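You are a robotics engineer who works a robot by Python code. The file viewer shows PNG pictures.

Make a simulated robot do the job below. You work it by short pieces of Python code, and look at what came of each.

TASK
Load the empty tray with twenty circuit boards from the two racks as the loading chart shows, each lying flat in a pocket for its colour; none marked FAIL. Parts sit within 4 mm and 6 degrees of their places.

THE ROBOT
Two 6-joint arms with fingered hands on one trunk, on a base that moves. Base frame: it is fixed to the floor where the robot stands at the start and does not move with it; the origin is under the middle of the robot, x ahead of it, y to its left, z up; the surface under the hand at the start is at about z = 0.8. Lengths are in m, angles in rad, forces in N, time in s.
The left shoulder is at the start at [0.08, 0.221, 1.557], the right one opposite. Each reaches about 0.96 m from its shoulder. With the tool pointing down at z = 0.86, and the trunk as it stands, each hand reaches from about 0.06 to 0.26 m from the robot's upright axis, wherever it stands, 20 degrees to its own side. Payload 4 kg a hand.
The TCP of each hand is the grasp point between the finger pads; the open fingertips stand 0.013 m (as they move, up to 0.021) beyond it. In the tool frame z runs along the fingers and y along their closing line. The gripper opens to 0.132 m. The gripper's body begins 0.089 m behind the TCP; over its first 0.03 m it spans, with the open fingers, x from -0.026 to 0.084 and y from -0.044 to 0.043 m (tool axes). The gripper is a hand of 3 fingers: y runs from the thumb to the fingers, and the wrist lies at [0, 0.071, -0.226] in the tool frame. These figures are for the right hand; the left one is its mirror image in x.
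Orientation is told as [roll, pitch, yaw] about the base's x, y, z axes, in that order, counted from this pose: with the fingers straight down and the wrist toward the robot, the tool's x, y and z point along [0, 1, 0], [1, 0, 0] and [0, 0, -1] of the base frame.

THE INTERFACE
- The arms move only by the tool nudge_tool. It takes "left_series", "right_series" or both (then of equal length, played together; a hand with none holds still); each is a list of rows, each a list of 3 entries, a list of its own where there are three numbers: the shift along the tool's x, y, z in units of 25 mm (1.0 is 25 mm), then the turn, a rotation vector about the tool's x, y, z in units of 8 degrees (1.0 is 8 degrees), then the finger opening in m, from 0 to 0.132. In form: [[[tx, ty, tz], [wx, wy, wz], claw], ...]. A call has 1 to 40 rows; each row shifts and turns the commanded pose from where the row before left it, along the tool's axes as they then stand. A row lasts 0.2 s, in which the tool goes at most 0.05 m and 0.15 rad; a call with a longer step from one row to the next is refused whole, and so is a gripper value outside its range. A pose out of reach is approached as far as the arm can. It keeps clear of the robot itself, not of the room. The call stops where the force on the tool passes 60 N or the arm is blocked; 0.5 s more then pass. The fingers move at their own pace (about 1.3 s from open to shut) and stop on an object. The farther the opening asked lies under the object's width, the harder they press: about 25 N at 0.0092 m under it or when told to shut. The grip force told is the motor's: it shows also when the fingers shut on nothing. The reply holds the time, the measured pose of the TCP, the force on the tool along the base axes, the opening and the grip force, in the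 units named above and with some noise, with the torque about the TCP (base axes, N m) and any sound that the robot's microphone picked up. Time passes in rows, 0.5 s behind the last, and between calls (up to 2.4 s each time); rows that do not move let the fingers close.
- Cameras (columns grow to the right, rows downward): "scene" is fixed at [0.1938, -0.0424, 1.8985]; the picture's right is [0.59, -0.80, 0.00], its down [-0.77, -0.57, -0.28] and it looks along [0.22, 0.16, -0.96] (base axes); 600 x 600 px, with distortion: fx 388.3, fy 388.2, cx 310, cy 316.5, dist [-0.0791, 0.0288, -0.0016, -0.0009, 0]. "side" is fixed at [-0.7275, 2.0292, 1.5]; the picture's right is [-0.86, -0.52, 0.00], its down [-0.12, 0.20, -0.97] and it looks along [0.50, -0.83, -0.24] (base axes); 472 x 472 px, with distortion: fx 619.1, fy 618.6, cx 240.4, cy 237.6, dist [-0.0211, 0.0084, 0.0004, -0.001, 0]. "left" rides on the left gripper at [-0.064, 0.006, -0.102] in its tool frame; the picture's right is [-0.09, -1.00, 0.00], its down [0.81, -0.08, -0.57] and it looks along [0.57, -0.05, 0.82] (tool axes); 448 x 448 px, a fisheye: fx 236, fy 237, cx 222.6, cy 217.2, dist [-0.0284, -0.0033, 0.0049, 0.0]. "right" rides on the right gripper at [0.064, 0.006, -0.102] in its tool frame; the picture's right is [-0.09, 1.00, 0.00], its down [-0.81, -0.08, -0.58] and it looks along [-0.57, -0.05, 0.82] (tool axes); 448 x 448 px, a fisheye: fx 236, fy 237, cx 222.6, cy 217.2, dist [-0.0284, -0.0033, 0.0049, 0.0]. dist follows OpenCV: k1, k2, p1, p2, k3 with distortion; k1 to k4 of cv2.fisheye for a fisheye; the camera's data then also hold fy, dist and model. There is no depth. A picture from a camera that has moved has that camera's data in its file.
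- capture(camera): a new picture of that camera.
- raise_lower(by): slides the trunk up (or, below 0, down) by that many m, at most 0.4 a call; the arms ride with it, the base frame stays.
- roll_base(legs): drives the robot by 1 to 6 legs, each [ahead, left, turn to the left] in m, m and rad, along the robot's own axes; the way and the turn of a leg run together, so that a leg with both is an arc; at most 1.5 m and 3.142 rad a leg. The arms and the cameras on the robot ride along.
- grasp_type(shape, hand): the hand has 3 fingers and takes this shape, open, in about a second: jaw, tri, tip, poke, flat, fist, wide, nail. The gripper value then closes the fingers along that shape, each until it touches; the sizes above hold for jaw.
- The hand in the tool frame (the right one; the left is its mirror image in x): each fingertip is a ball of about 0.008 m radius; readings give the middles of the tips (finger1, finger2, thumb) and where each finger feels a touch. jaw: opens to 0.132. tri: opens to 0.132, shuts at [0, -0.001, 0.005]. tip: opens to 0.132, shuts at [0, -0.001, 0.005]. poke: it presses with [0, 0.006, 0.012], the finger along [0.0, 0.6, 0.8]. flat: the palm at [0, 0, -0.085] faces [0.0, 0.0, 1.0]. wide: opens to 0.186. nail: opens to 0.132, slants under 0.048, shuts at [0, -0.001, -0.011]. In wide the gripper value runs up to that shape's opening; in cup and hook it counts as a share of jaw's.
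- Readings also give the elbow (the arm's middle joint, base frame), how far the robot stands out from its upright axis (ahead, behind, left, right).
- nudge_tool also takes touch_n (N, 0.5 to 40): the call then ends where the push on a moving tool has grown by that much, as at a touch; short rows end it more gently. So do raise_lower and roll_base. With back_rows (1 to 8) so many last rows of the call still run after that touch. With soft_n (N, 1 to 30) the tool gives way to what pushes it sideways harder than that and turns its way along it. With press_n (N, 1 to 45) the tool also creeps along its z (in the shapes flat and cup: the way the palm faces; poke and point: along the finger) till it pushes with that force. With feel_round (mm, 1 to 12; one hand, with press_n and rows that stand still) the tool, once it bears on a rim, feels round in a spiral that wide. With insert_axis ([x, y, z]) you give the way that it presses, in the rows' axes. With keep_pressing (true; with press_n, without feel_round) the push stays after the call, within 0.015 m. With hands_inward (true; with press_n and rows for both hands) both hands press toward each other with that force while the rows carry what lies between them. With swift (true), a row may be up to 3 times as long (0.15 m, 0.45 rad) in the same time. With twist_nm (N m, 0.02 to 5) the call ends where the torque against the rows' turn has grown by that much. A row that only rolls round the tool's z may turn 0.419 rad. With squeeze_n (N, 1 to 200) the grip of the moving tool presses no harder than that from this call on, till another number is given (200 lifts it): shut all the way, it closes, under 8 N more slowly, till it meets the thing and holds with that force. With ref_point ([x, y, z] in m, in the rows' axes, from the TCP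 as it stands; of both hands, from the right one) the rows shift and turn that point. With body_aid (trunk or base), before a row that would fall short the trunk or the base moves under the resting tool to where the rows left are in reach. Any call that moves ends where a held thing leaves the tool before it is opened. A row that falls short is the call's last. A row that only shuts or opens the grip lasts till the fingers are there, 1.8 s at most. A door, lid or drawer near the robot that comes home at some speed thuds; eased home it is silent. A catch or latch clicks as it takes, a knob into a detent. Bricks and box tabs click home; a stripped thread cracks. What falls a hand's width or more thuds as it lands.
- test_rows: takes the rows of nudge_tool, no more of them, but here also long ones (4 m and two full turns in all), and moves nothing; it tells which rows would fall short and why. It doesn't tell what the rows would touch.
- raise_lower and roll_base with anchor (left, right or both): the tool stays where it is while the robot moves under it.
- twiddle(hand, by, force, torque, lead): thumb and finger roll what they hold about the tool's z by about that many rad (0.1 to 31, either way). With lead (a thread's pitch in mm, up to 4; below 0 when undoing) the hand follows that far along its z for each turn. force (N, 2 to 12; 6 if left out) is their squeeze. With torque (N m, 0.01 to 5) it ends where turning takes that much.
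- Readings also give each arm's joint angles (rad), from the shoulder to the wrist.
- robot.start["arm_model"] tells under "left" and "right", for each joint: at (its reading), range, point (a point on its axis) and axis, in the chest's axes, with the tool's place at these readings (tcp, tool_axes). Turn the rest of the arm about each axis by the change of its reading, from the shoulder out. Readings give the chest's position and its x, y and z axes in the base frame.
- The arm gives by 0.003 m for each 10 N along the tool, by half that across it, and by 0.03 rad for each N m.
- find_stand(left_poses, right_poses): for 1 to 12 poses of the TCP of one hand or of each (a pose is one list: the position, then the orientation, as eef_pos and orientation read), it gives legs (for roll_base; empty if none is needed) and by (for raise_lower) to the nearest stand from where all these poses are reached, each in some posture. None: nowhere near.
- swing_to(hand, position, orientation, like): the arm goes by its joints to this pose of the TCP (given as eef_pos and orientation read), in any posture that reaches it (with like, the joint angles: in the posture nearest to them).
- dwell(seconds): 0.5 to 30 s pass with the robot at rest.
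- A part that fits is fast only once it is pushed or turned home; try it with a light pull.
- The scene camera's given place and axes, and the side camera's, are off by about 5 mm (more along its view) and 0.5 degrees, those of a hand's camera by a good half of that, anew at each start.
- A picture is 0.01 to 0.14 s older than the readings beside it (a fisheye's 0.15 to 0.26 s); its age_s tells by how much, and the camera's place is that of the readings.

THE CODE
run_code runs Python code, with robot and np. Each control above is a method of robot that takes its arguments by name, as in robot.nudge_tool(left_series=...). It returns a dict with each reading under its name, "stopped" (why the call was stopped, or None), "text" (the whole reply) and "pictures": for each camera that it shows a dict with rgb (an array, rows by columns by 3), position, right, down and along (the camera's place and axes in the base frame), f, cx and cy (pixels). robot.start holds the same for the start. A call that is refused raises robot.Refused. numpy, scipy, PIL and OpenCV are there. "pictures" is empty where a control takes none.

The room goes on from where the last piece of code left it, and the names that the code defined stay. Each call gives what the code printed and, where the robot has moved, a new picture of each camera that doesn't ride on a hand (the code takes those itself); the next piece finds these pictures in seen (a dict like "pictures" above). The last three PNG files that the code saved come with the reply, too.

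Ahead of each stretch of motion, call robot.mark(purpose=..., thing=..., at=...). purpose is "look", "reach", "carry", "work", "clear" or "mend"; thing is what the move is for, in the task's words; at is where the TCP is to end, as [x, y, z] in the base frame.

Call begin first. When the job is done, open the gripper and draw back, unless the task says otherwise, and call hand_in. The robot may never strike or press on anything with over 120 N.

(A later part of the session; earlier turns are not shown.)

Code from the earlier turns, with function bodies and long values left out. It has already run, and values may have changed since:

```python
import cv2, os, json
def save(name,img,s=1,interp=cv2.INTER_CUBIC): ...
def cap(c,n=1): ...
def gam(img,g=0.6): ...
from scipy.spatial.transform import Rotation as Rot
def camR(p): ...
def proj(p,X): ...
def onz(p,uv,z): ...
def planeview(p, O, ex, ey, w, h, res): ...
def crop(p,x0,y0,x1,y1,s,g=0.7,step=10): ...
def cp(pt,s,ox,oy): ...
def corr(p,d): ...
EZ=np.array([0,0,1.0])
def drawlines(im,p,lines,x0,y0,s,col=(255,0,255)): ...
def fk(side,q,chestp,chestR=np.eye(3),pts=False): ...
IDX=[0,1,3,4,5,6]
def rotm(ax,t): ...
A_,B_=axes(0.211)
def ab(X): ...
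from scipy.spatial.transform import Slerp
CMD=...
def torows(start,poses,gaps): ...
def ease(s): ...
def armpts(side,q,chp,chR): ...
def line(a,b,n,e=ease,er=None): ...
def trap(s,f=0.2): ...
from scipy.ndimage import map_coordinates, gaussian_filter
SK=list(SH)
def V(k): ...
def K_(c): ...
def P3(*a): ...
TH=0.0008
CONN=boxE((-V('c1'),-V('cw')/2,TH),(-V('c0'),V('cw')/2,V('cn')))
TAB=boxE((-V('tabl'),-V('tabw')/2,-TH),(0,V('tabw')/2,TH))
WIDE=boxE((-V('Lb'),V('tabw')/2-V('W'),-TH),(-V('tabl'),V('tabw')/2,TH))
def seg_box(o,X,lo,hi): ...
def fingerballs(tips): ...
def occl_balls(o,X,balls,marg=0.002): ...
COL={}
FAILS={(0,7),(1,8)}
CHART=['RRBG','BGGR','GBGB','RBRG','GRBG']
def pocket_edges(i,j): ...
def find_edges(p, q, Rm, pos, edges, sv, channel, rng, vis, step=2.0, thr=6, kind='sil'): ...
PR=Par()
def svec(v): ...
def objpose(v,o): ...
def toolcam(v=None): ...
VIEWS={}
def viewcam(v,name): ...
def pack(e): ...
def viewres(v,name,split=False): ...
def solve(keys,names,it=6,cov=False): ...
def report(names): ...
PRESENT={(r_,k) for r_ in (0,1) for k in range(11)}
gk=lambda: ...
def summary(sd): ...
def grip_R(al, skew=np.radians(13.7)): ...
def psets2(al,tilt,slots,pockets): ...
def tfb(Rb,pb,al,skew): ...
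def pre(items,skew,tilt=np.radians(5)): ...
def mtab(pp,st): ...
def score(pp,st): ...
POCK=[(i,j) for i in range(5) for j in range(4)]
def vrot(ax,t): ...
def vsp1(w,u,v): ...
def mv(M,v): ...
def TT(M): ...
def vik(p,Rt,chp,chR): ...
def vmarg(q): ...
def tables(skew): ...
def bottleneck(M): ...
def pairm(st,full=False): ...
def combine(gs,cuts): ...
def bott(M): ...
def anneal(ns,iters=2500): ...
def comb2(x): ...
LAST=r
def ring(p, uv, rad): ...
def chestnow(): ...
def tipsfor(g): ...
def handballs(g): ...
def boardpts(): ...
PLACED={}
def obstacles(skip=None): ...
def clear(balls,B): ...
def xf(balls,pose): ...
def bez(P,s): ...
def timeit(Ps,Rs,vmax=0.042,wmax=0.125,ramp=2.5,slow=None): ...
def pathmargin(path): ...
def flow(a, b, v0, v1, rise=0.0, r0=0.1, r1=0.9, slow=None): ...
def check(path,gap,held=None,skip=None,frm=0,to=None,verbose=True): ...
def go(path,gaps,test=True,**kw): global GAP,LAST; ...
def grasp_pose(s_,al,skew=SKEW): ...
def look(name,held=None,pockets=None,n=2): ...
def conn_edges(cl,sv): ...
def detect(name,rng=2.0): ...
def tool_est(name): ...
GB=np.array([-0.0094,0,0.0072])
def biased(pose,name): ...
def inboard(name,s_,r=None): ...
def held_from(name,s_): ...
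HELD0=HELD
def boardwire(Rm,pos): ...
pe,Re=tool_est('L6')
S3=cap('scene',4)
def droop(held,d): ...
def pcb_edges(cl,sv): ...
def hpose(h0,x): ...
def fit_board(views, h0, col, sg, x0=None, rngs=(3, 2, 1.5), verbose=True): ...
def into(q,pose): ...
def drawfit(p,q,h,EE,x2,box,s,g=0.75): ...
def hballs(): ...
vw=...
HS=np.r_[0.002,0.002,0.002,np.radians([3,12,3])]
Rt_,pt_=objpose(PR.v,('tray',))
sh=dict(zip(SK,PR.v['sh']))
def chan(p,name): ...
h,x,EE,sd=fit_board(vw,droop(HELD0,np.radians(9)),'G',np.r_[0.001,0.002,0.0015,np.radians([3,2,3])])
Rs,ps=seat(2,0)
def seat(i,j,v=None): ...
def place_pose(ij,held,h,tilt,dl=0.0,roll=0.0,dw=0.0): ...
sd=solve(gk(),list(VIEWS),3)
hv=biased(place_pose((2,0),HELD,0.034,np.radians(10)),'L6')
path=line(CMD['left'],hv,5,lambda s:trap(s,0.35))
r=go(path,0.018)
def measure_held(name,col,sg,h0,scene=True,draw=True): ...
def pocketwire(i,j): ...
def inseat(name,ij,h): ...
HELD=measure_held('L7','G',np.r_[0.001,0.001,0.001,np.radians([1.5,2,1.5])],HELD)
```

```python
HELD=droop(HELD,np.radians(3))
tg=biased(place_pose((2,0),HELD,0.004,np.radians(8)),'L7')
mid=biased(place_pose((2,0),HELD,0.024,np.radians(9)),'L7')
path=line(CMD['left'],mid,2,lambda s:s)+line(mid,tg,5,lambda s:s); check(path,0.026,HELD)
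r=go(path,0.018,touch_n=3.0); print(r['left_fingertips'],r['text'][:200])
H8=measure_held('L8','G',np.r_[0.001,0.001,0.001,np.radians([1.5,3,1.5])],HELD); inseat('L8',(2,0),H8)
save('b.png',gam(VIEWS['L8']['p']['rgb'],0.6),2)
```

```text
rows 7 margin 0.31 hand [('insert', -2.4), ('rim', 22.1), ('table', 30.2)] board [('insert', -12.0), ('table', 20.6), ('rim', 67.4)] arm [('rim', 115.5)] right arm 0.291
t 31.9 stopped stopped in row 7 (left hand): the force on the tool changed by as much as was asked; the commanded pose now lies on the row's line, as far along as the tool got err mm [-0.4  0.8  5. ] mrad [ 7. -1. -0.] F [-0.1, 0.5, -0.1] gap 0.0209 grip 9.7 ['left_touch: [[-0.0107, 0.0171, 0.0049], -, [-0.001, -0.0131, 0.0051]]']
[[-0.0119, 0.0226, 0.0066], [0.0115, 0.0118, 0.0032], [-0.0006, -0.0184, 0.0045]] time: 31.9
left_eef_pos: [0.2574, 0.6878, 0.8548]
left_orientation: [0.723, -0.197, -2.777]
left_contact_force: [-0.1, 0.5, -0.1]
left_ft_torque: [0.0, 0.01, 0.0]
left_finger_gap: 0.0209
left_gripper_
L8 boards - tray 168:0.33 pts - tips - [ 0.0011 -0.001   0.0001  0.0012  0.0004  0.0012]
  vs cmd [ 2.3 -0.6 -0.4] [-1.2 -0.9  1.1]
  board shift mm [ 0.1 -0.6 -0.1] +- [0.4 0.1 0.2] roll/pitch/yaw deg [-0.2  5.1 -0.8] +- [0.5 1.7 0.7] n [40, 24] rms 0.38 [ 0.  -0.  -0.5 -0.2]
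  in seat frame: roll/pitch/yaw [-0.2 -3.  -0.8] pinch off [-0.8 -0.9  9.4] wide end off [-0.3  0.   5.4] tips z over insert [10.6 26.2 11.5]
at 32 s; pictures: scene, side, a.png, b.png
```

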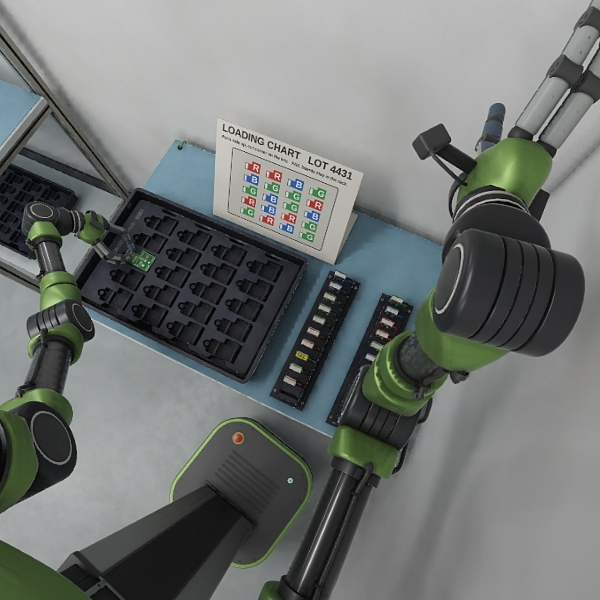

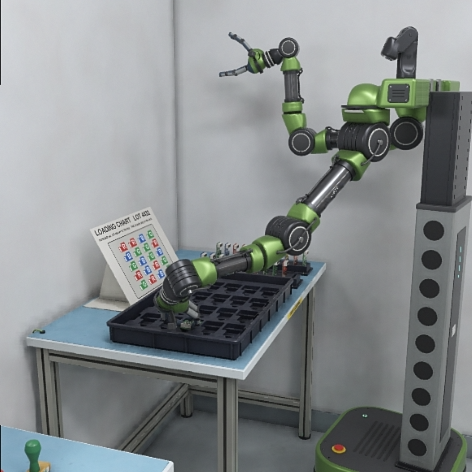

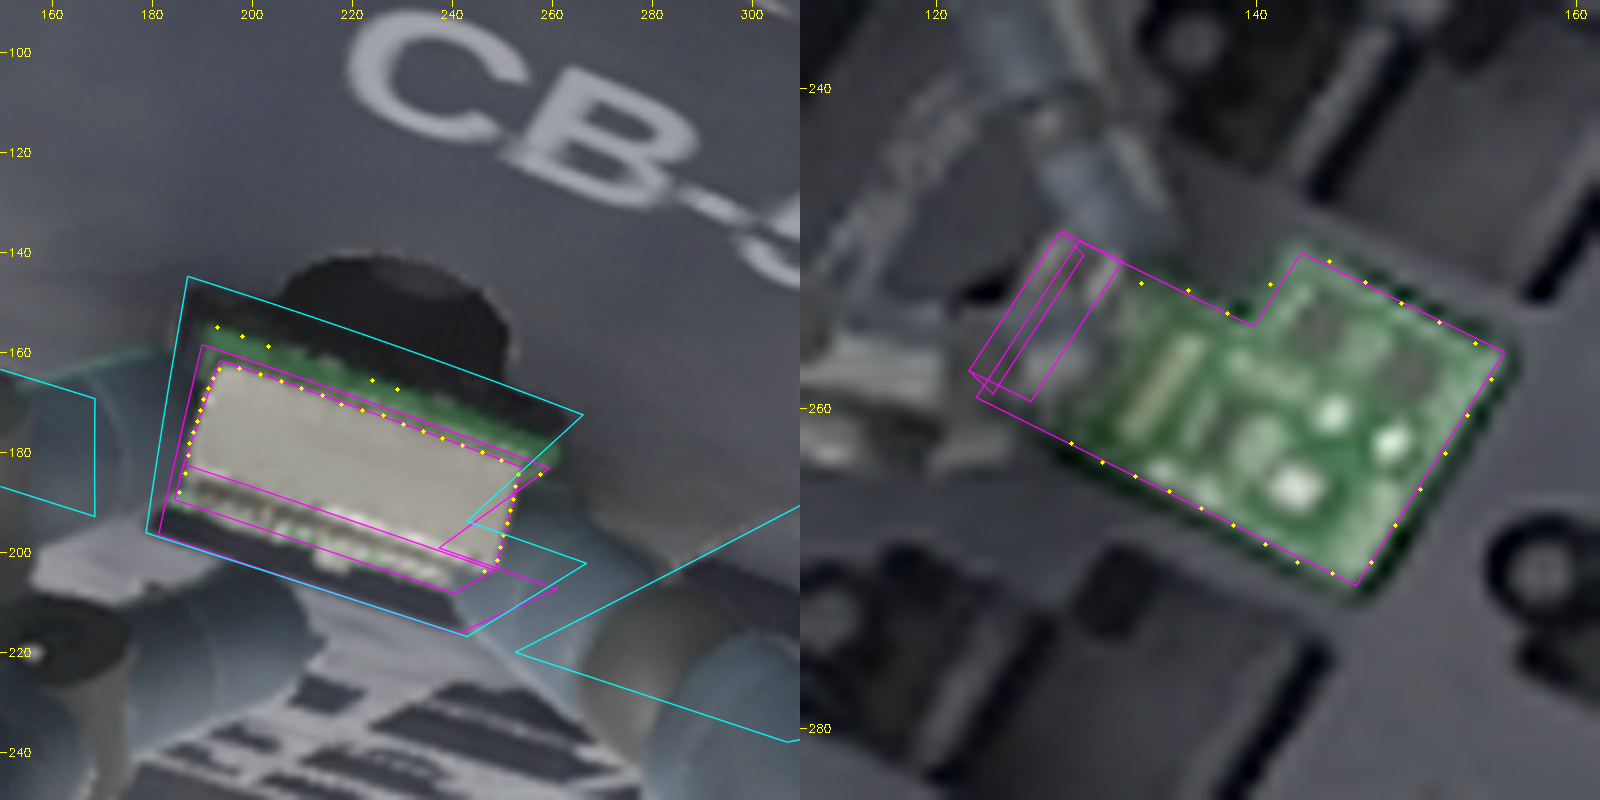

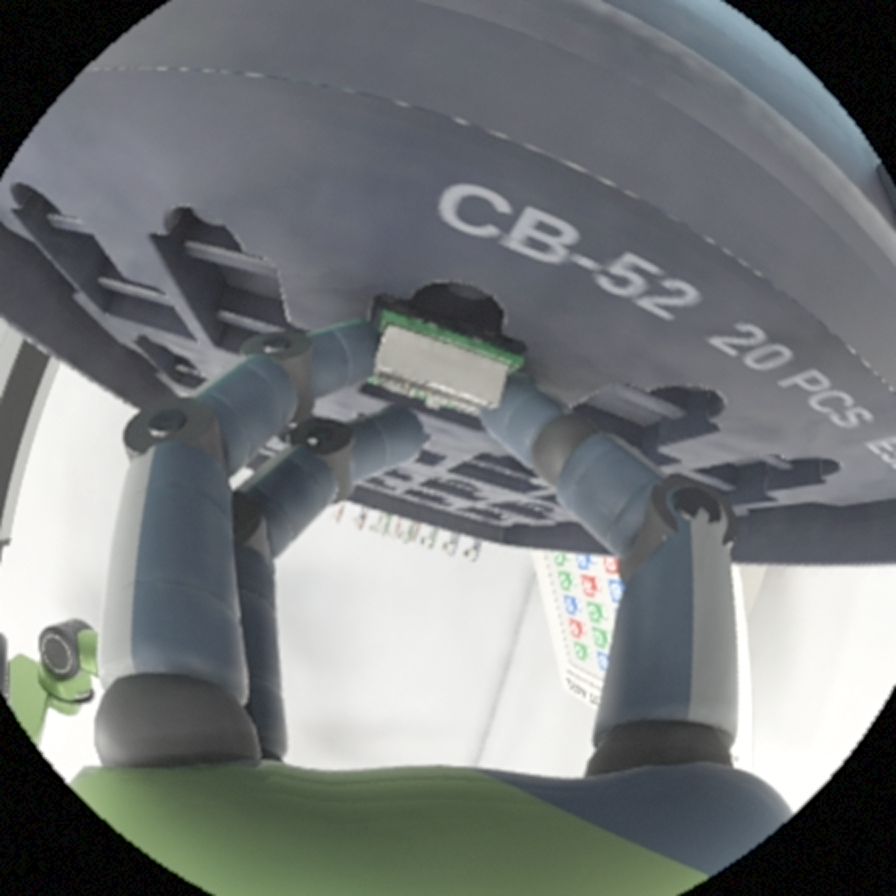

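```python
c=CMD['left']; up=(c[0]+EZ*0.04,c[1])
robot.mark(purpose='clear',thing='green circuit board in its pocket',at=up[0].tolist())
path=[c]+line(c,up,4,lambda s:trap(s,0.35))
r=go(path,0.044); PLACED[(2,0)]='G'
def check_placed(name,ij,col,scene=True):
    p=look(name); 
    for rng_ in (5,3,2): detect(name,rng_); solve(['v_'+name],[name],3)
    report([name]); pe,Re=tool_est(name); S_=cap('scene',3)
    vw=[(p,viewcam(PR.v,name),xf(fingerballs(LAST['left_fingertips']),(pe,Re)),0),(S_,corr(S_,PR.v['m_scene']),xf(hballs(),(pe,Re)),0.1)]
    h,x,EE,sd=fit_board(vw,seat(*ij),col,np.r_[0.003,0.003,0.003,np.radians([3,3,3])],rngs=(5,3,2))
    c=proj(vw[0][1],h[1]+h[0]@[-0.03,0,0]).astype(int); ims=[drawfit(p,vw[0][1],h,EE[0],x[6:8],np.r_[c-57,c+57],7)]
    c=proj(vw[1][1],h[1]+h[0]@[-0.04,0,0]).astype(int); ims.append(drawfit(S_,vw[1][1],h,EE[1],x[8:10],np.r_[c-28,c+29],14)); save('a.png',np.concatenate(ims,1)); return h
h=check_placed('L9',(2,0),'G')
```

```text
t 34.1 stopped None err mm [ 2.6 -0.5 -0.1] mrad [ 0. -1.  2.] F [-0.3, -0.6, 0.7] gap 0.0438 grip 0.2 []
L9 boards - tray 324:0.37 pts - tips 36:0.59 [ 0.0017 -0.0021  0.0004 -0.0011 -0.0002 -0.0007]
  board shift mm [ 3.1 -0.1  2.2] +- [0.3 0.1 0.3] roll/pitch/yaw deg [ 0.2 -0.4  0.4] +- [0.4 0.2 0.2] n [99, 26] rms 0.45 [-0.  -0.   0.1 -0.1]
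at 34 s; pictures: scene, side, a.png
```

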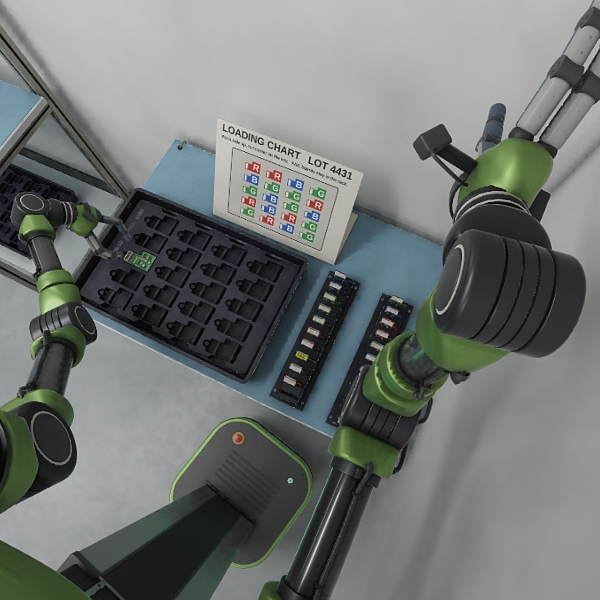

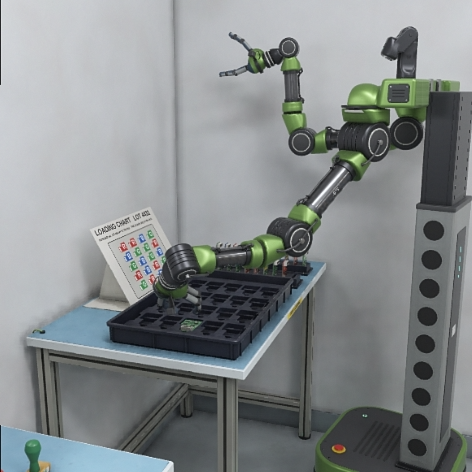

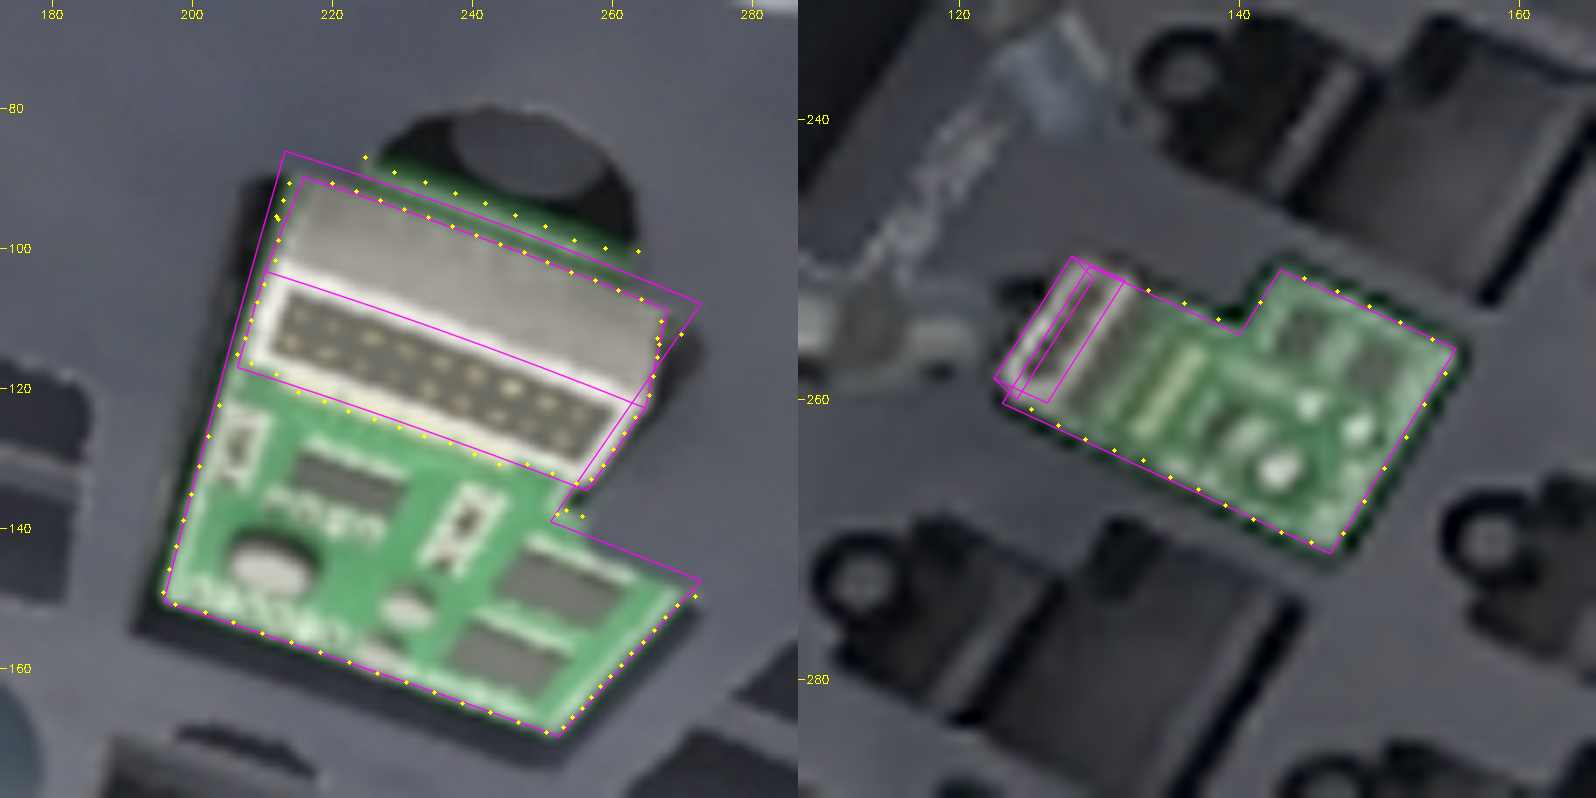

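```python
def fit_board(views,h0,col,sg,x0=None,rngs=(3,2,1.5),verbose=True,extra=None):
    x=np.zeros(6+2*len(views)); sv=svec(PR.v)
    if x0 is not None: x[:6]=x0
    sgs=np.r_[sg,np.repeat([max(v[3],1e-3) for v in views],2)]; ci='RGB'.index(col)
    for rng_ in rngs:
        Rh,ph=hpose(h0,x); EE=[]
        for vi,(p,q,balls,_) in enumerate(views):
            q=dict(q); q['cx']=q['cx']+x[6+2*vi]; q['cy']=q['cy']+x[7+2*vi]; cl=Rh.T@(q['position']-ph); hand=q['model']=='fisheye'
            def vis(X,marg=-0.003 if hand else 0.002):
                uv=proj(q,X); ok=(uv.min(1)>5)&(uv.max(1)<p['rgb'].shape[0]-6)
                if hand: ok&=(uv[:,1]<372)&(np.hypot(uv[:,0]-q['cx'],uv[:,1]-q['cy'])<235)
                if balls is not None: ok&=~occl_balls(q['position'],X,balls,marg)
                for b in (CONN,TAB,WIDE): ok&=~seg_box(cl,(X-ph)@Rh,b[0]@sv+0.0002,b[1]@sv-0.0002)
                if extra is not None: ok&=extra(q,X)
                return ok
            def visp(X):
                ok=vis(X,0.001); ok&=~seg_box(cl,(X-ph)@Rh,CONN[0]@sv-[0,0.0005,-0.001],CONN[1]@sv+[0,0.001,0.001]); return ok
            e=find_edges(p,q,Rh,ph,pcb_edges(cl,sv),sv,col,rng_,visp,thr=2.5)
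            if e:
                uv=np.array([a[1]+a[2]*1.3 for a in e]); c=np.stack([map_coordinates(p['rgbf'][...,k],[uv[:,1],uv[:,0]],order=1) for k in range(3)],1)
                ch=c[:,ci]-np.delete(c,ci,1).max(1); e=[a for a,k in zip(e,ch) if k>(14 if col=='B' else 4)]
            wt=[0.9 if hand else 0.5]*len(e)
            if hand:
                e2=find_edges(p,q,Rh,ph,conn_edges(cl,sv),sv,'w',rng_,vis,thr=12); e+=e2; wt+=[0.6]*len(e2)
            EE.append((pack(e),np.array(wt)) if e else None)
        def res(x):
            Rh,ph=hpose(h0,x); out=[]
            for vi,(p,q,_,_) in enumerate(views):
                if EE[vi] is None: continue
                e,wt=EE[vi]; out.append(((proj(q,(e['M']@sv)@Rh.T+ph)+x[6+2*vi:8+2*vi]-e['uv'])*e['nr']).sum(1)/wt)
            return np.concatenate(out) if out else np.zeros(0)
        for it in range(5):
            r0=res(x); J=np.array([(res(x+np.eye(len(x))[i]*1e-5)-r0)/1e-5 for i in range(len(x))]).T; w=1/(1+(r0/1.5)**2)
            H=J.T@(J*w[:,None])+np.diag(1/sgs**2); x=x-np.linalg.solve(H,J.T@(w*r0)+x/sgs**2)
    sd=np.sqrt(np.diag(np.linalg.inv(H)))
    if verbose: print('  board shift mm',(x[:3]*1000).round(1),'+-',(sd[:3]*1000).round(1),'roll/pitch/yaw',np.degrees(x[3:6]).round(1),'+-',np.degrees(sd[3:6]).round(1),'n',[0 if e is None else len(e[1]) for e in EE],'cost %.2f'%np.mean(np.log1p((r0/1.5)**2)*2.25),x[8:].round(1))
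    return hpose(h0,x),x,EE,sd
def pocketvis(ij):
    Rm,p=objpose(PR.v,('tray',)); poly=((np.array(pocketwire(*ij))-p)@Rm)[:,:2]
    poly=np.array([poly[k] for k in (0,1,2,3,4,6)]).astype(np.float32)*1000
    def f(q,X):
        o=Rm.T@(q['position']-p); Y=(X-p)@Rm; t=np.clip(o[2]/(o[2]-Y[:,2]),0,1); Z=o+(Y-o)*t[:,None]
        return np.array([y[2]>0 or cv2.pointPolygonTest(poly,(float(z[0]*1000),float(z[1]*1000)),True)>1.0 for y,z in zip(Y,Z)])
    return f
pe,Re=tool_est('L9'); S9=cap('scene',4); p=VIEWS['L9']['p']
vw=[(p,viewcam(PR.v,'L9'),xf(fingerballs(LAST['left_fingertips']),(pe,Re)),0),(S9,corr(S9,PR.v['m_scene']),xf(hballs(),(pe,Re)),0.1)]
for Lb in (0.080,0.082,0.084,0.086):
  for tl in (0.036,0.038):
    PR.v['sh'][SK.index('Lb')]=Lb; PR.v['sh'][SK.index('tabl')]=tl; print(Lb,tl,end='')
    fit_board(vw,seat(2,0),'G',np.r_[0.003,0.003,0.003,np.radians([3,3,3])],x0=[0.002,0,0.002,0,0,0],extra=pocketvis((2,0)))
PR.v['sh'][SK.index('Lb')]=0.084; PR.v['sh'][SK.index('tabl')]=0.038
# plan view of the board from the hand camera, on its top face
Rs,ps=seat(2,0); q=viewcam(PR.v,'L9')
im=planeview(q|{'rgb':p['rgb']},ps+Rs@[0.015,-0.045,0.003],-Rs[:,0],Rs[:,1],0.11,0.075,0.0001); drawn=gam(im,0.7).copy()
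for l in np.arange(0.01,-0.095,-0.01): cv2.line(drawn,(int((0.015-l)/0.0001),0),(int((0.015-l)/0.0001),15),(255,255,0),1); cv2.putText(drawn,'%d'%round(l*1000),(int((0.015-l)/0.0001)-10,30),0,0.5,(255,255,0),1)
save('a.png',drawn)
q=corr(S9,PR.v['m_scene']); im=planeview(q,ps+Rs@[0.015,-0.045,0.003],-Rs[:,0],Rs[:,1],0.11,0.075,0.0001); save('b.png',gam(im,0.6))
```

```text
0.08 0.036  board shift mm [ 2.1 -0.5  0.5] +- [0.4 0.1 0.3] roll/pitch/yaw [-0.2  1.1 -0.1] +- [0.5 0.2 0.2] n [69, 23] cost 0.30 [ 0.1 -0.1]
0.08 0.038  board shift mm [ 2.3 -0.5  0.6] +- [0.4 0.1 0.3] roll/pitch/yaw [-0.   1.1 -0. ] +- [0.5 0.2 0.2] n [69, 23] cost 0.34 [ 0.1 -0.1]
0.082 0.036  board shift mm [ 2.3 -0.3  1.3] +- [0.4 0.1 0.3] roll/pitch/yaw [0.1 0.2 0.1] +- [0.5 0.2 0.2] n [69, 24] cost 0.27 [ 0.1 -0.1]
0.082 0.038  board shift mm [ 2.5 -0.3  1.5] +- [0.4 0.1 0.3] roll/pitch/yaw [0.3 0.2 0.2] +- [0.5 0.2 0.2] n [70, 23] cost 0.27 [ 0.1 -0.1]
0.084 0.036  board shift mm [ 2.7 -0.2  2.4] +- [0.4 0.1 0.3] roll/pitch/yaw [ 0.6 -0.7  0.4] +- [0.5 0.2 0.2] n [65, 24] cost 0.27 [ 0.  -0.1]
0.084 0.038  board shift mm [ 2.7 -0.1  2.4] +- [0.4 0.1 0.3] roll/pitch/yaw [ 0.7 -0.6  0.4] +- [0.5 0.2 0.2] n [66, 26] cost 0.25 [ 0.  -0.1]
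0.086 0.036  board shift mm [3.  0.1 3.3] +- [0.4 0.1 0.3] roll/pitch/yaw [ 1.1 -1.5  0.8] +- [0.5 0.2 0.2] n [65, 24] cost 0.36 [-0.  -0.2]
0.086 0.038  board shift mm [ 2.  -0.1  2.7] +- [0.5 0.1 0.3] roll/pitch/yaw [ 0.6 -1.4  0.6] +- [0.5 0.2 0.2] n [65, 23] cost 0.35 [ 0.  -0.1]
at 34 s; pictures: a.png, b.png
```

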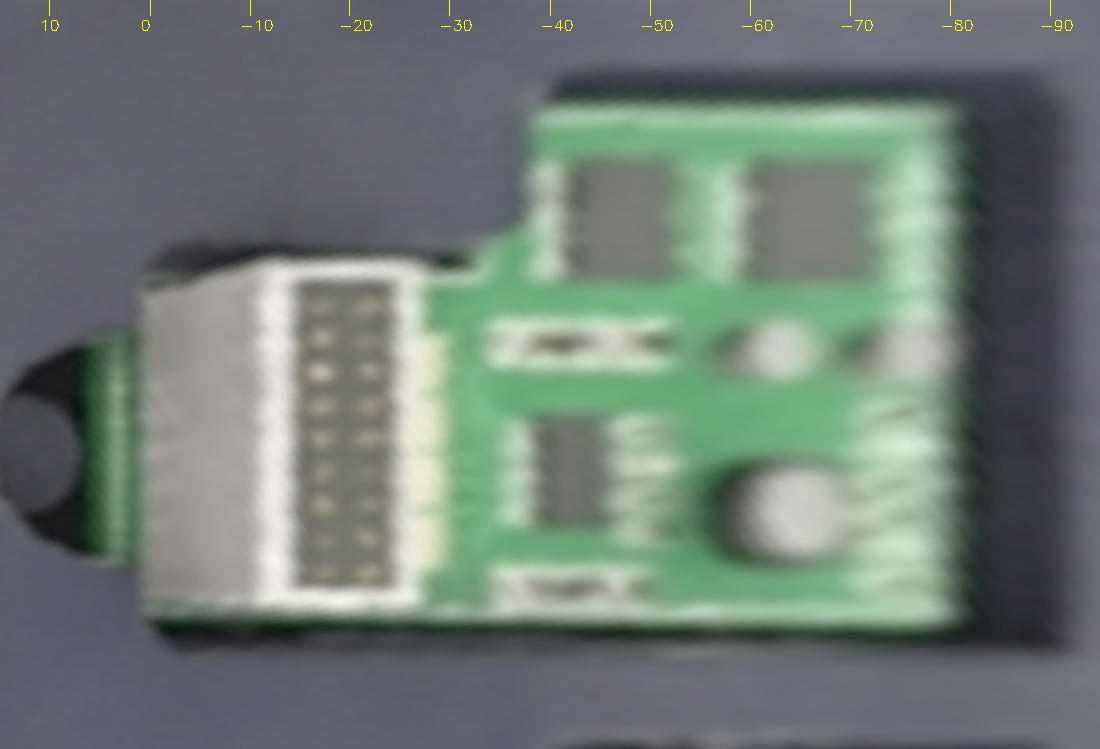

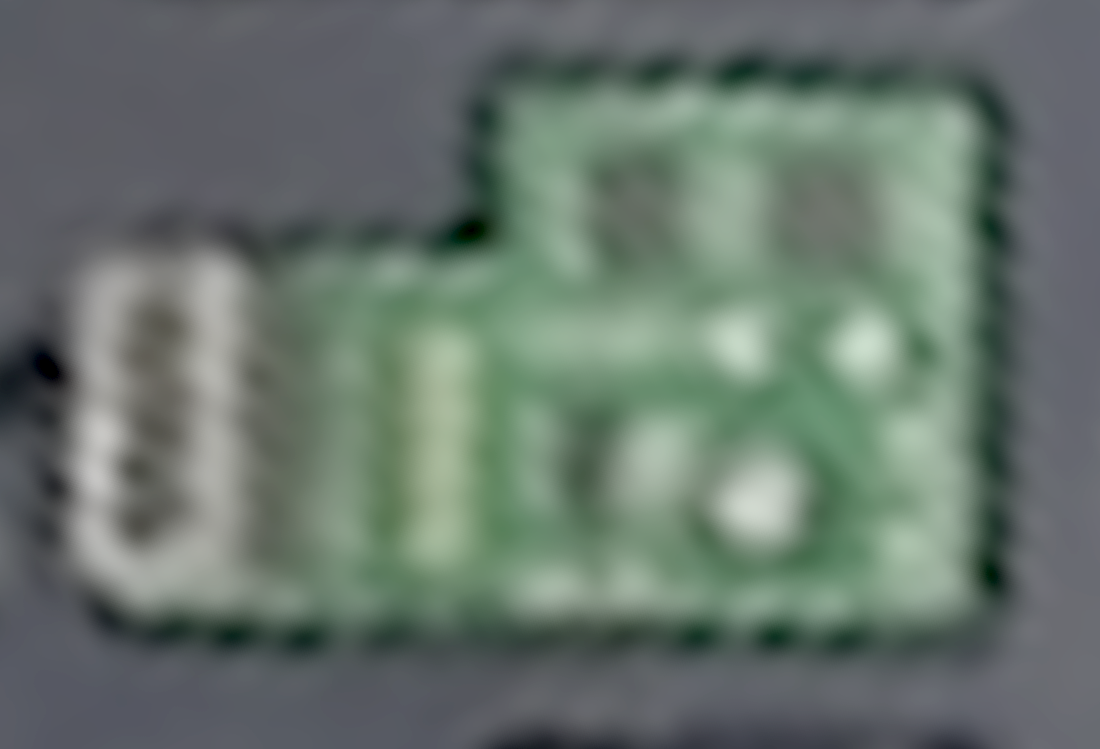

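```python
PR.v['sh'][SK.index('Lb')]=PR.p0['sh'][SK.index('Lb')]=0.083; PR.v['sh'][SK.index('tabl')]=PR.p0['sh'][SK.index('tabl')]=0.0375
def seat(i,j,v=None):
    v=v or PR.v; sh=dict(zip(SK,v['sh'])); Rm,p=objpose(v,('tray',))
    return Rm,p+Rm@np.array([sh['pb']*(3-j)+sh['pl']-(sh['pl']-sh['Lb'])/2,-sh['pa']*(4-i)-sh['ptw']/2,-0.004])
print('pinch centre in tool',H8[1]+H8[0]@GB,HELD0[1]+HELD0[0]@GB)
def flow(a,b,v0,v1,rise=0.0,drop=0.0,r0=0.05,r1=0.95,slow=0.013):
    s=np.linspace(0,1,121); a0=a[0]+EZ*rise; b0=b[0]+EZ*drop
    Ps=bez([a0,a0+v0,b0+v1,b0],s); x=np.clip((s-r0)/(r1-r0),0,1); u=0.5*ease(x)+0.5*x
    qa,qb=vik(np.array([a0,b0]),np.array([a[1],b[1]]),*chestnow()); Rl=Slerp([0,1],Rot.from_matrix([a[1],b[1]]))(u)
    uu=np.linspace(0,1,15); Rj=[fk('left',qa+(qb-qa)*x_,*chestnow())[1] for x_ in uu]; Rj[0]=a[1]; Rj[-1]=b[1]
    cands=[Rl.as_matrix(),Slerp(uu,Rot.from_matrix(Rj))(u).as_matrix()]; best=None
    for Rs in cands:
        P2=Ps
        if rise: P2=np.r_[np.linspace(a[0],a0,20)[:-1],P2]; Rs=np.r_[np.repeat(a[1][None],19,0),Rs]
        if drop: P2=np.r_[P2,np.linspace(b0,b[0],20)[1:]]; Rs=np.r_[Rs,np.repeat(b[1][None],19,0)]
        d=np.r_[0,np.cumsum(np.linalg.norm(np.diff(P2,axis=0),axis=1))]; sl=np.full(len(d),0.05)
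        if rise: sl=np.minimum(sl,np.interp(d,[0,rise,rise+0.08],[slow,slow*1.3,0.05]))
        if drop: sl=np.minimum(sl,np.interp(d[-1]-d,[0,drop,drop+0.08],[slow,slow*1.3,0.05]))
        path=timeit(P2,Rs,slow=sl,ramp=2.0); path[-1]=b; m,q=pathmargin(path); m=min(m.min(),0.15)-0.1*max(0,np.abs(np.diff(q,axis=0)).max()-0.3)
        if best is None or m>best[0]+0.02: best=(m,path)
    return best[1]
GC=np.array([-0.0060,0.0012,0.0048]); GB=np.array([-0.0092,0,0.0070])
def nominal_held(al,skew):
    Rg=grip_R(np.radians(al),np.radians(skew)); return Rg.T,GC-Rg.T@GB
def pm_(s_,ij,al,skew,tilt=4):
    g=grasp_pose(s_,al,np.radians(skew)); h=nominal_held(al,skew)
    a=pathmargin([g,(g[0]+EZ*0.06,g[1])])[0].min(); b=pathmargin([place_pose(ij,h,x,np.radians(tilt)) for x in (0.008,0.045)])[0].min(); return round(float(a),2),round(float(b),2)
for s_,ij in [((0,9),(4,1)),((0,9),(3,0)),((0,8),(4,0)),((0,6),(0,0)),((0,5),(3,0)),((0,5),(4,1)),((1,10),(1,1)),((1,9),(0,1)),((1,7),(2,1)),((1,6),(3,1)),((1,5),(1,0))]:
    print(s_,ij,[(al,pm_(s_,ij,al,13)) for al in (40,46,52,56,60)])
```

```text
pinch centre in tool [-0.0068  0.0027  0.0054] [-0.007   0.0008  0.004 ]
(0, 9) (4, 1) [(40, (0.19, 0.1)), (46, (0.21, 0.13)), (52, (0.22, 0.15)), (56, (0.09, 0.17)), (60, (-0.06, 0.19))]
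(0, 9) (3, 0) [(40, (0.19, 0.27)), (46, (0.21, 0.27)), (52, (0.22, 0.28)), (56, (0.09, 0.29)), (60, (-0.06, 0.3))]
(0, 8) (4, 0) [(40, (0.24, 0.19)), (46, (0.26, 0.21)), (52, (0.29, 0.23)), (56, (0.31, 0.25)), (60, (0.2, 0.27))]
(0, 6) (0, 0) [(40, (0.37, -1.25)), (46, (0.37, -1.25)), (52, (0.39, -1.25)), (56, (0.3, -1.25)), (60, (0.2, 0.06))]
(0, 5) (3, 0) [(40, (0.44, 0.27)), (46, (0.45, 0.27)), (52, (0.41, 0.28)), (56, (0.31, 0.29)), (60, (0.21, 0.3))]
(0, 5) (4, 1) [(40, (0.44, 0.1)), (46, (0.45, 0.13)), (52, (0.41, 0.15)), (56, (0.31, 0.17)), (60, (0.21, 0.19))]
(1, 10) (1, 1) [(40, (0.07, 0.06)), (46, (-0.0, 0.05)), (52, (-0.09, 0.05)), (56, (-0.15, 0.05)), (60, (-0.22, 0.05))]
(1, 9) (0, 1) [(40, (0.16, 0.13)), (46, (0.09, 0.09)), (52, (0.0, 0.07)), (56, (-0.07, 0.06)), (60, (-0.15, 0.05))]
(1, 7) (2, 1) [(40, (0.35, 0.05)), (46, (0.29, 0.05)), (52, (0.2, 0.06)), (56, (0.12, 0.07)), (60, (0.02, 0.08))]
(1, 6) (3, 1) [(40, (0.44, 0.06)), (46, (0.39, 0.08)), (52, (0.3, 0.1)), (56, (0.22, 0.11)), (60, (0.11, 0.12))]
(1, 5) (1, 0) [(40, (0.53, -1.25)), (46, (0.48, 0.01)), (52, (0.41, 0.3)), (56, (0.33, 0.28)), (60, (0.22, 0.28))]
at 34 s; pictures: none, as the robot has not moved
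```

```python
NV=[10]
def vname(): NV[0]+=1; return 'L%d'%NV[0]
def quiet(name,held=None,n=2):
    p=look(name,held=held,n=n); VIEWS[name]['usetips']=False
    for rng_ in (7,4,2): detect(name,rng_); solve(['v_'+name],[name],3)
    o=viewres(PR.v,name,True); a=np.concatenate([x for k,x in o.items() if k!='pts' and len(x)]); pe,Re=tool_est(name)
    print('  ',name,'n',len(a),'rms %.2f'%(np.median(np.abs(a))*1.48),'out %.2f'%np.mean(np.abs(a)>2),'vs cmd',((pe-CMD['left'][0])*1000).round(1),(Rot.from_matrix(Re@CMD['left'][1].T).as_rotvec()*1000).round(0))
    assert np.median(np.abs(a))*1.48<0.9 and len(a)>50, 'poor fit'
    return p
JOB={}
COLN={'R':'red','G':'green','B':'blue'}
def reach(s_,ij,al,skew=13,v0=None,v1=None,dry=False):
    assert COL[s_]==CHART[ij[0]][ij[1]] and s_ in PRESENT and s_ not in FAILS and ij not in PLACED
    JOB.clear(); JOB.update(s=s_,ij=ij,al=al,skew=skew,col=COL[s_])
    g=grasp_pose(s_,al,np.radians(skew))
    path=flow(CMD['left'],g,EZ*0.03-B_*0.03 if v0 is None else v0,EZ*0.045+B_*0.01 if v1 is None else v1,drop=0.025,r0=0.0,r1=0.93)
    c=check(path,0.046); c2=check(path,0.046,to=len(path)-4,verbose=False); print('   before the last rows %.1f mm'%(c2[1]*1000))
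    if dry: return path
    assert c[0]>0.0 and c[1]>0.003 and c2[1]>0.005 and c[3]>0.02
    robot.mark(purpose='reach',thing='%s circuit board in the %s rack'%(COLN[COL[s_]],['left','right'][s_[0]]),at=g[0].tolist())
    r=go(path,0.046); assert not r['stopped']
    nm=vname(); quiet(nm); JOB['v']=nm; print('   tips in board',inboard(nm,s_).tolist())
def grip(gap=0.018):
    s_=JOB['s']; g=biased(grasp_pose(s_,JOB['al'],np.radians(JOB['skew'])),JOB['v']); d=g[0]-CMD['left'][0]; assert np.linalg.norm(d)<0.006
    r=go([g,g,g],[0.040,0.033,gap],test=False); assert not r['stopped']
    nm=vname(); PRESENT.discard(s_); Rb,pb=objpose(PR.v,('b',)+s_); h0=nominal_held(JOB['al'],JOB['skew']); p=quiet(nm,held=h0)
    h0=held_from(nm,s_); vw=[(p,toolcam(),fingerballs(LAST['left_fingertips']),0)]
    h,x,EE,sd=fit_board(vw,h0,JOB['col'],np.r_[0.001,0.0015,0.001,np.radians([1.5,1,1])]); JOB['h']=h
    print('   tips in board',((np.array(LAST['left_fingertips'])-h[1])@h[0]*1000).round(1).tolist(),'centre in tool',(h[1]+h[0]@GB).round(4))
    save('b.png',drawfit(p,vw[0][1],h,EE[0],x[6:8],np.array([130,110,320,250]),5))
    t=r.get('left_touch'); assert t[0] is not None and t[2] is not None
reach((0,9),(3,0),52)
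grip()
```

```text
rows 22 margin 0.11 hand [('(0, 9)', 5.9), ('rack', 17.7), ('(0, 8)', 26.9)] board [] arm [('rim', 132.9)] right arm 0.249
   before the last rows 22.0 mm
left hand would fall short: row 13, 14, 15, 16, 17, 18, 19, 20, 21, 22 (row 13: the arm would meet the robot's body; short by 0.036 m and 0.105 rad; another posture of the arm reaches the last pose; with body_aid the robot looks for a place from which the rows are in reach)
left fingertips at the last pose, as now bent (base frame): [[0.246, 0.099, 0.881], [0.233, 0.091, 0.863], [0.259, 0.039, 0.884]]
Traceback (most recent call last):
  File "code52", line 33, in <module>
    reach((0,9),(3,0),52)
    ~~~~~^^^^^^^^^^^^^^^^
  File "code52", line 22, in reach
    r=go(path,0.046); assert not r['stopped']
  File "code37", line 92, in go
    if 'every row' not in tt: print(tt); raise RuntimeError('out of reach')
                                         ^^^^^^^^^^^^^^^^^^^^^^^^^^^^^^^^^^
RuntimeError: out of reach
at 34 s; pictures: scene, side
```

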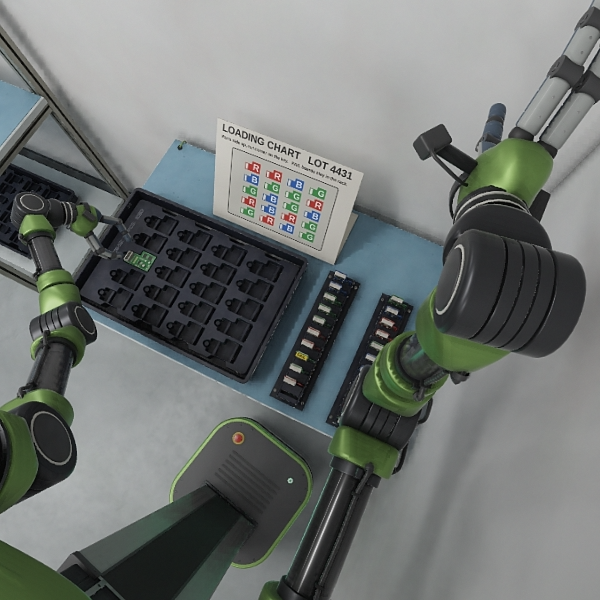

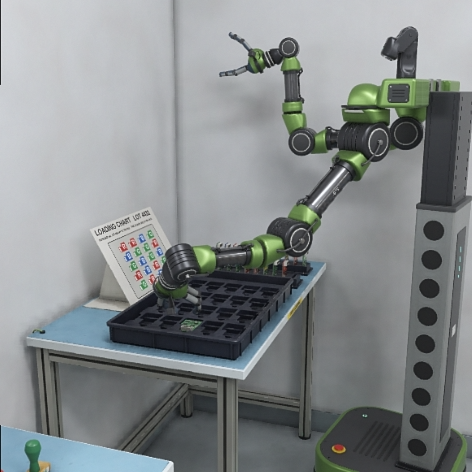

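```python
path=reach((0,9),(3,0),52,dry=True); m,q=pathmargin(path)
for k in range(8,len(path)): print(k+1,ab(path[k][0]),q[k][IDX].round(2),fk('left',q[k],np.zeros(3),np.eye(3),True)[2][3].round(3))
def tested(path,gap): 
    tt=robot.test_rows(left_series=torows(CMD['left'],path,[gap]*len(path)))['text']; return 'every row' in tt,tt.split('\n')[0]
for bow in (0.03,0.06,0.09):
    path=reach((0,9),(3,0),52,v0=EZ*0.03-B_*0.1+A_*bow,v1=EZ*0.045+B_*0.01+A_*bow*0.3,dry=True); m,q=pathmargin(path); print(bow,tested(path,0.046),q[:,1].min())
```

```text
rows 22 margin 0.11 hand [('(0, 9)', 5.9), ('rack', 17.7), ('(0, 8)', 26.9)] board [] arm [('rim', 132.9)] right arm 0.249
   before the last rows 22.0 mm
9 [0.3384 0.366  0.9257] [ 0.81 -0.09  2.19  0.88 -1.53  2.33] [ 0.078  0.223 -0.376]
10 [0.3294 0.3288 0.9272] [ 0.72 -0.2   2.29  0.86 -1.45  2.25] [ 0.049  0.197 -0.375]
11 [0.3202 0.2912 0.9283] [ 0.6  -0.3   2.36  0.83 -1.35  2.17] [ 0.014  0.179 -0.369]
12 [0.311  0.2535 0.929 ] [ 0.46 -0.4   2.41  0.77 -1.22  2.1 ] [-0.023  0.172 -0.36 ]
13 [0.3018 0.2158 0.9292] [ 0.27 -0.48  2.45  0.68 -1.06  2.07] [-0.058  0.183 -0.35 ]
14 [0.2926 0.1782 0.9289] [ 0.06 -0.54  2.45  0.55 -0.9   2.09] [-0.083  0.212 -0.342]
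15 [0.2835 0.141  0.9279] [-0.18 -0.56  2.44  0.34 -0.76  2.2 ] [-0.09   0.251 -0.337]
16 [0.2746 0.1044 0.926 ] [-0.41 -0.56  2.41  0.07 -0.68  2.37] [-0.078  0.287 -0.338]
17 [0.266  0.0691 0.9227] [-0.61 -0.53  2.36 -0.19 -0.65  2.53] [-0.054  0.311 -0.342]
18 [0.2585 0.0377 0.9173] [-0.76 -0.49  2.3  -0.39 -0.65  2.63] [-0.03   0.32  -0.348]
19 [0.2539 0.0173 0.9088] [-0.83 -0.46  2.24 -0.49 -0.65  2.69] [-0.014  0.32  -0.352]
20 [0.2535 0.0146 0.8935] [-0.84 -0.46  2.19 -0.53 -0.62  2.74] [-0.012  0.32  -0.353]
21 [0.2535 0.0146 0.8829] [-0.84 -0.46  2.16 -0.56 -0.59  2.77] [-0.013  0.32  -0.353]
22 [0.2535 0.0146 0.8796] [-0.84 -0.46  2.15 -0.56 -0.58  2.78] [-0.013  0.32  -0.353]
rows 22 margin 0.14 hand [('(0, 9)', 5.9), ('rack', 17.7), ('(0, 8)', 26.9)] board [] arm [('rim', 128.7)] right arm 0.249
   before the last rows 22.4 mm
0.03 (True, 'every row is in reach') -0.5231835899131364
rows 22 margin 0.16 hand [('(0, 9)', 5.9), ('rack', 17.7), ('(0, 8)', 26.9)] board [] arm [('rim', 127.5)] right arm 0.249
   before the last rows 22.5 mm
0.06 (True, 'every row is in reach') -0.5028416475286438
rows 22 margin 0.18 hand [('(0, 9)', 5.8), ('rack', 17.7), ('(0, 8)', 26.9)] board [] arm [('rim', 125.1)] right arm 0.249
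   before the last rows 20.8 mm
0.09 (True, 'every row is in reach') -0.4829934751319064
at 34 s; pictures: scene, side
```

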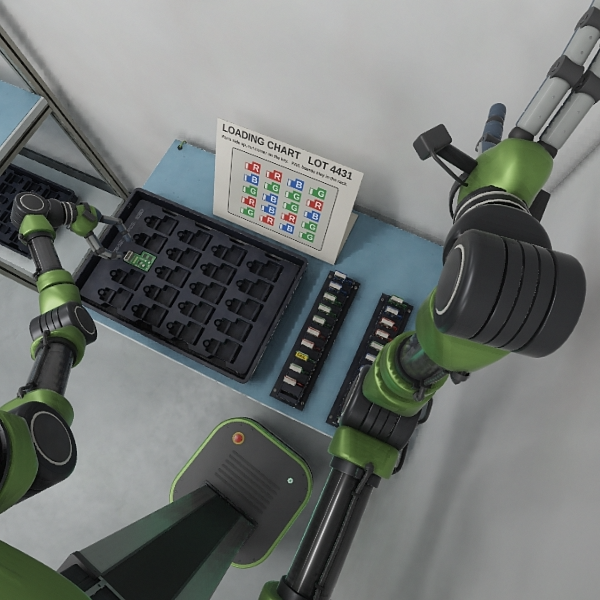

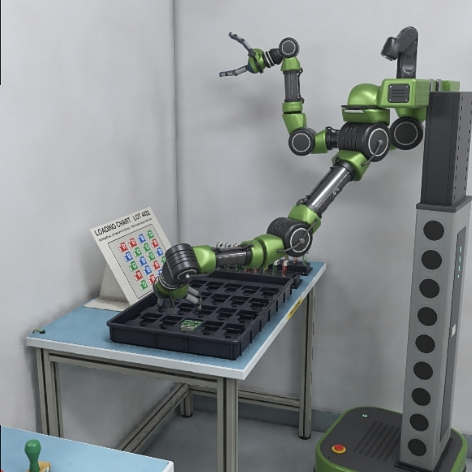

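```python
def elbowgap(path):
    m,q=pathmargin(path); e=np.array([fk('left',x,np.zeros(3),np.eye(3),True)[2][3] for x in q]); return np.hypot(np.maximum(e[:,0]+0.08,0),e[:,1]-0.07).min()
def reach(s_,ij,al,skew=13,dry=False,up=0.03,dn=0.045):
    assert COL[s_]==CHART[ij[0]][ij[1]] and s_ in PRESENT and s_ not in FAILS and ij not in PLACED
    JOB.clear(); JOB.update(s=s_,ij=ij,al=al,skew=skew,col=COL[s_])
    g=grasp_pose(s_,al,np.radians(skew)); ok=False
    for bow in (0,0.03,0.06,0.1,0.15,0.2):
        for ex in (0,0.03,0.06):
            path=flow(CMD['left'],g,EZ*(up+ex*0.5)-B_*0.1+A_*bow,EZ*(dn+ex)+B_*0.015+A_*bow*0.25,drop=0.025,r0=0.0,r1=0.93)
            c=check(path,0.046,verbose=False); c2=check(path,0.046,to=len(path)-5,verbose=False)
            if c[1]>0.003 and c2[1]>0.015: break
        if c[0]>-0.01 and c[1]>0.003 and c2[1]>0.012 and c[3]>0.02 and elbowgap(path)>0.125:
            ok,tt=tested(path,0.046)
            if ok: break
            print('   ',bow,tt)
    print('reach bow',bow,ex,end=' '); check(path,0.046); assert ok
    if dry: return path
    robot.mark(purpose='reach',thing='%s circuit board in the %s rack'%(COLN[COL[s_]],['left','right'][s_[0]]),at=g[0].tolist())
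    r=go(path,0.046,test=False); assert not r['stopped']
    nm=vname(); quiet(nm); JOB['v']=nm; print('   tips in board',inboard(nm,s_).tolist())
reach((0,9),(3,0),52)
grip()
```

```text
reach bow 0 0 rows 24 margin 0.14 hand [('(0, 9)', 5.9), ('rack', 17.7), ('(0, 8)', 26.9)] board [] arm [('rim', 120.2)] right arm 0.231
t 39.8 stopped None err mm [0.8 0.6 2.9] mrad [-3.  1. -0.] F [-0.4, 0.2, -0.3] gap 0.0456 grip 0.0 []
   L11 n 347 rms 0.30 out 0.01 vs cmd [ 1.8 -0.8  2.2] [-5. -1. -3.]
   tips in board [[-8.3, 29.0, 6.0], [-25.6, 22.1, 19.8], [-4.5, -34.8, 5.3]]
t 41.6 stopped None err mm [2.3 0.7 2.2] mrad [-5.  2.  8.] F [2.2, -2.4, 0.5] gap 0.0243 grip 20.2 ['left_touch: [[-0.0113, 0.0193, 0.0059], -, [-0.0011, -0.0098, 0.0016]]']
   L12 n 313 rms 0.30 out 0.00 vs cmd [ 2.1 -0.6  1.5] [-5.  2.  6.]
  board shift mm [0.4 1.3 0.3] +- [0.9 0.4 0.5] roll/pitch/yaw [0.  0.4 0.7] +- [0.6 1.  0.5] n [33] cost 0.57 []
   tips in board [[-9.5, 23.4, 5.8], [-21.1, -3.3, 22.0], [-10.8, -19.6, 10.3]] centre in tool [-0.0067  0.0021  0.0036]
at 42 s; pictures: scene, side, b.png
```

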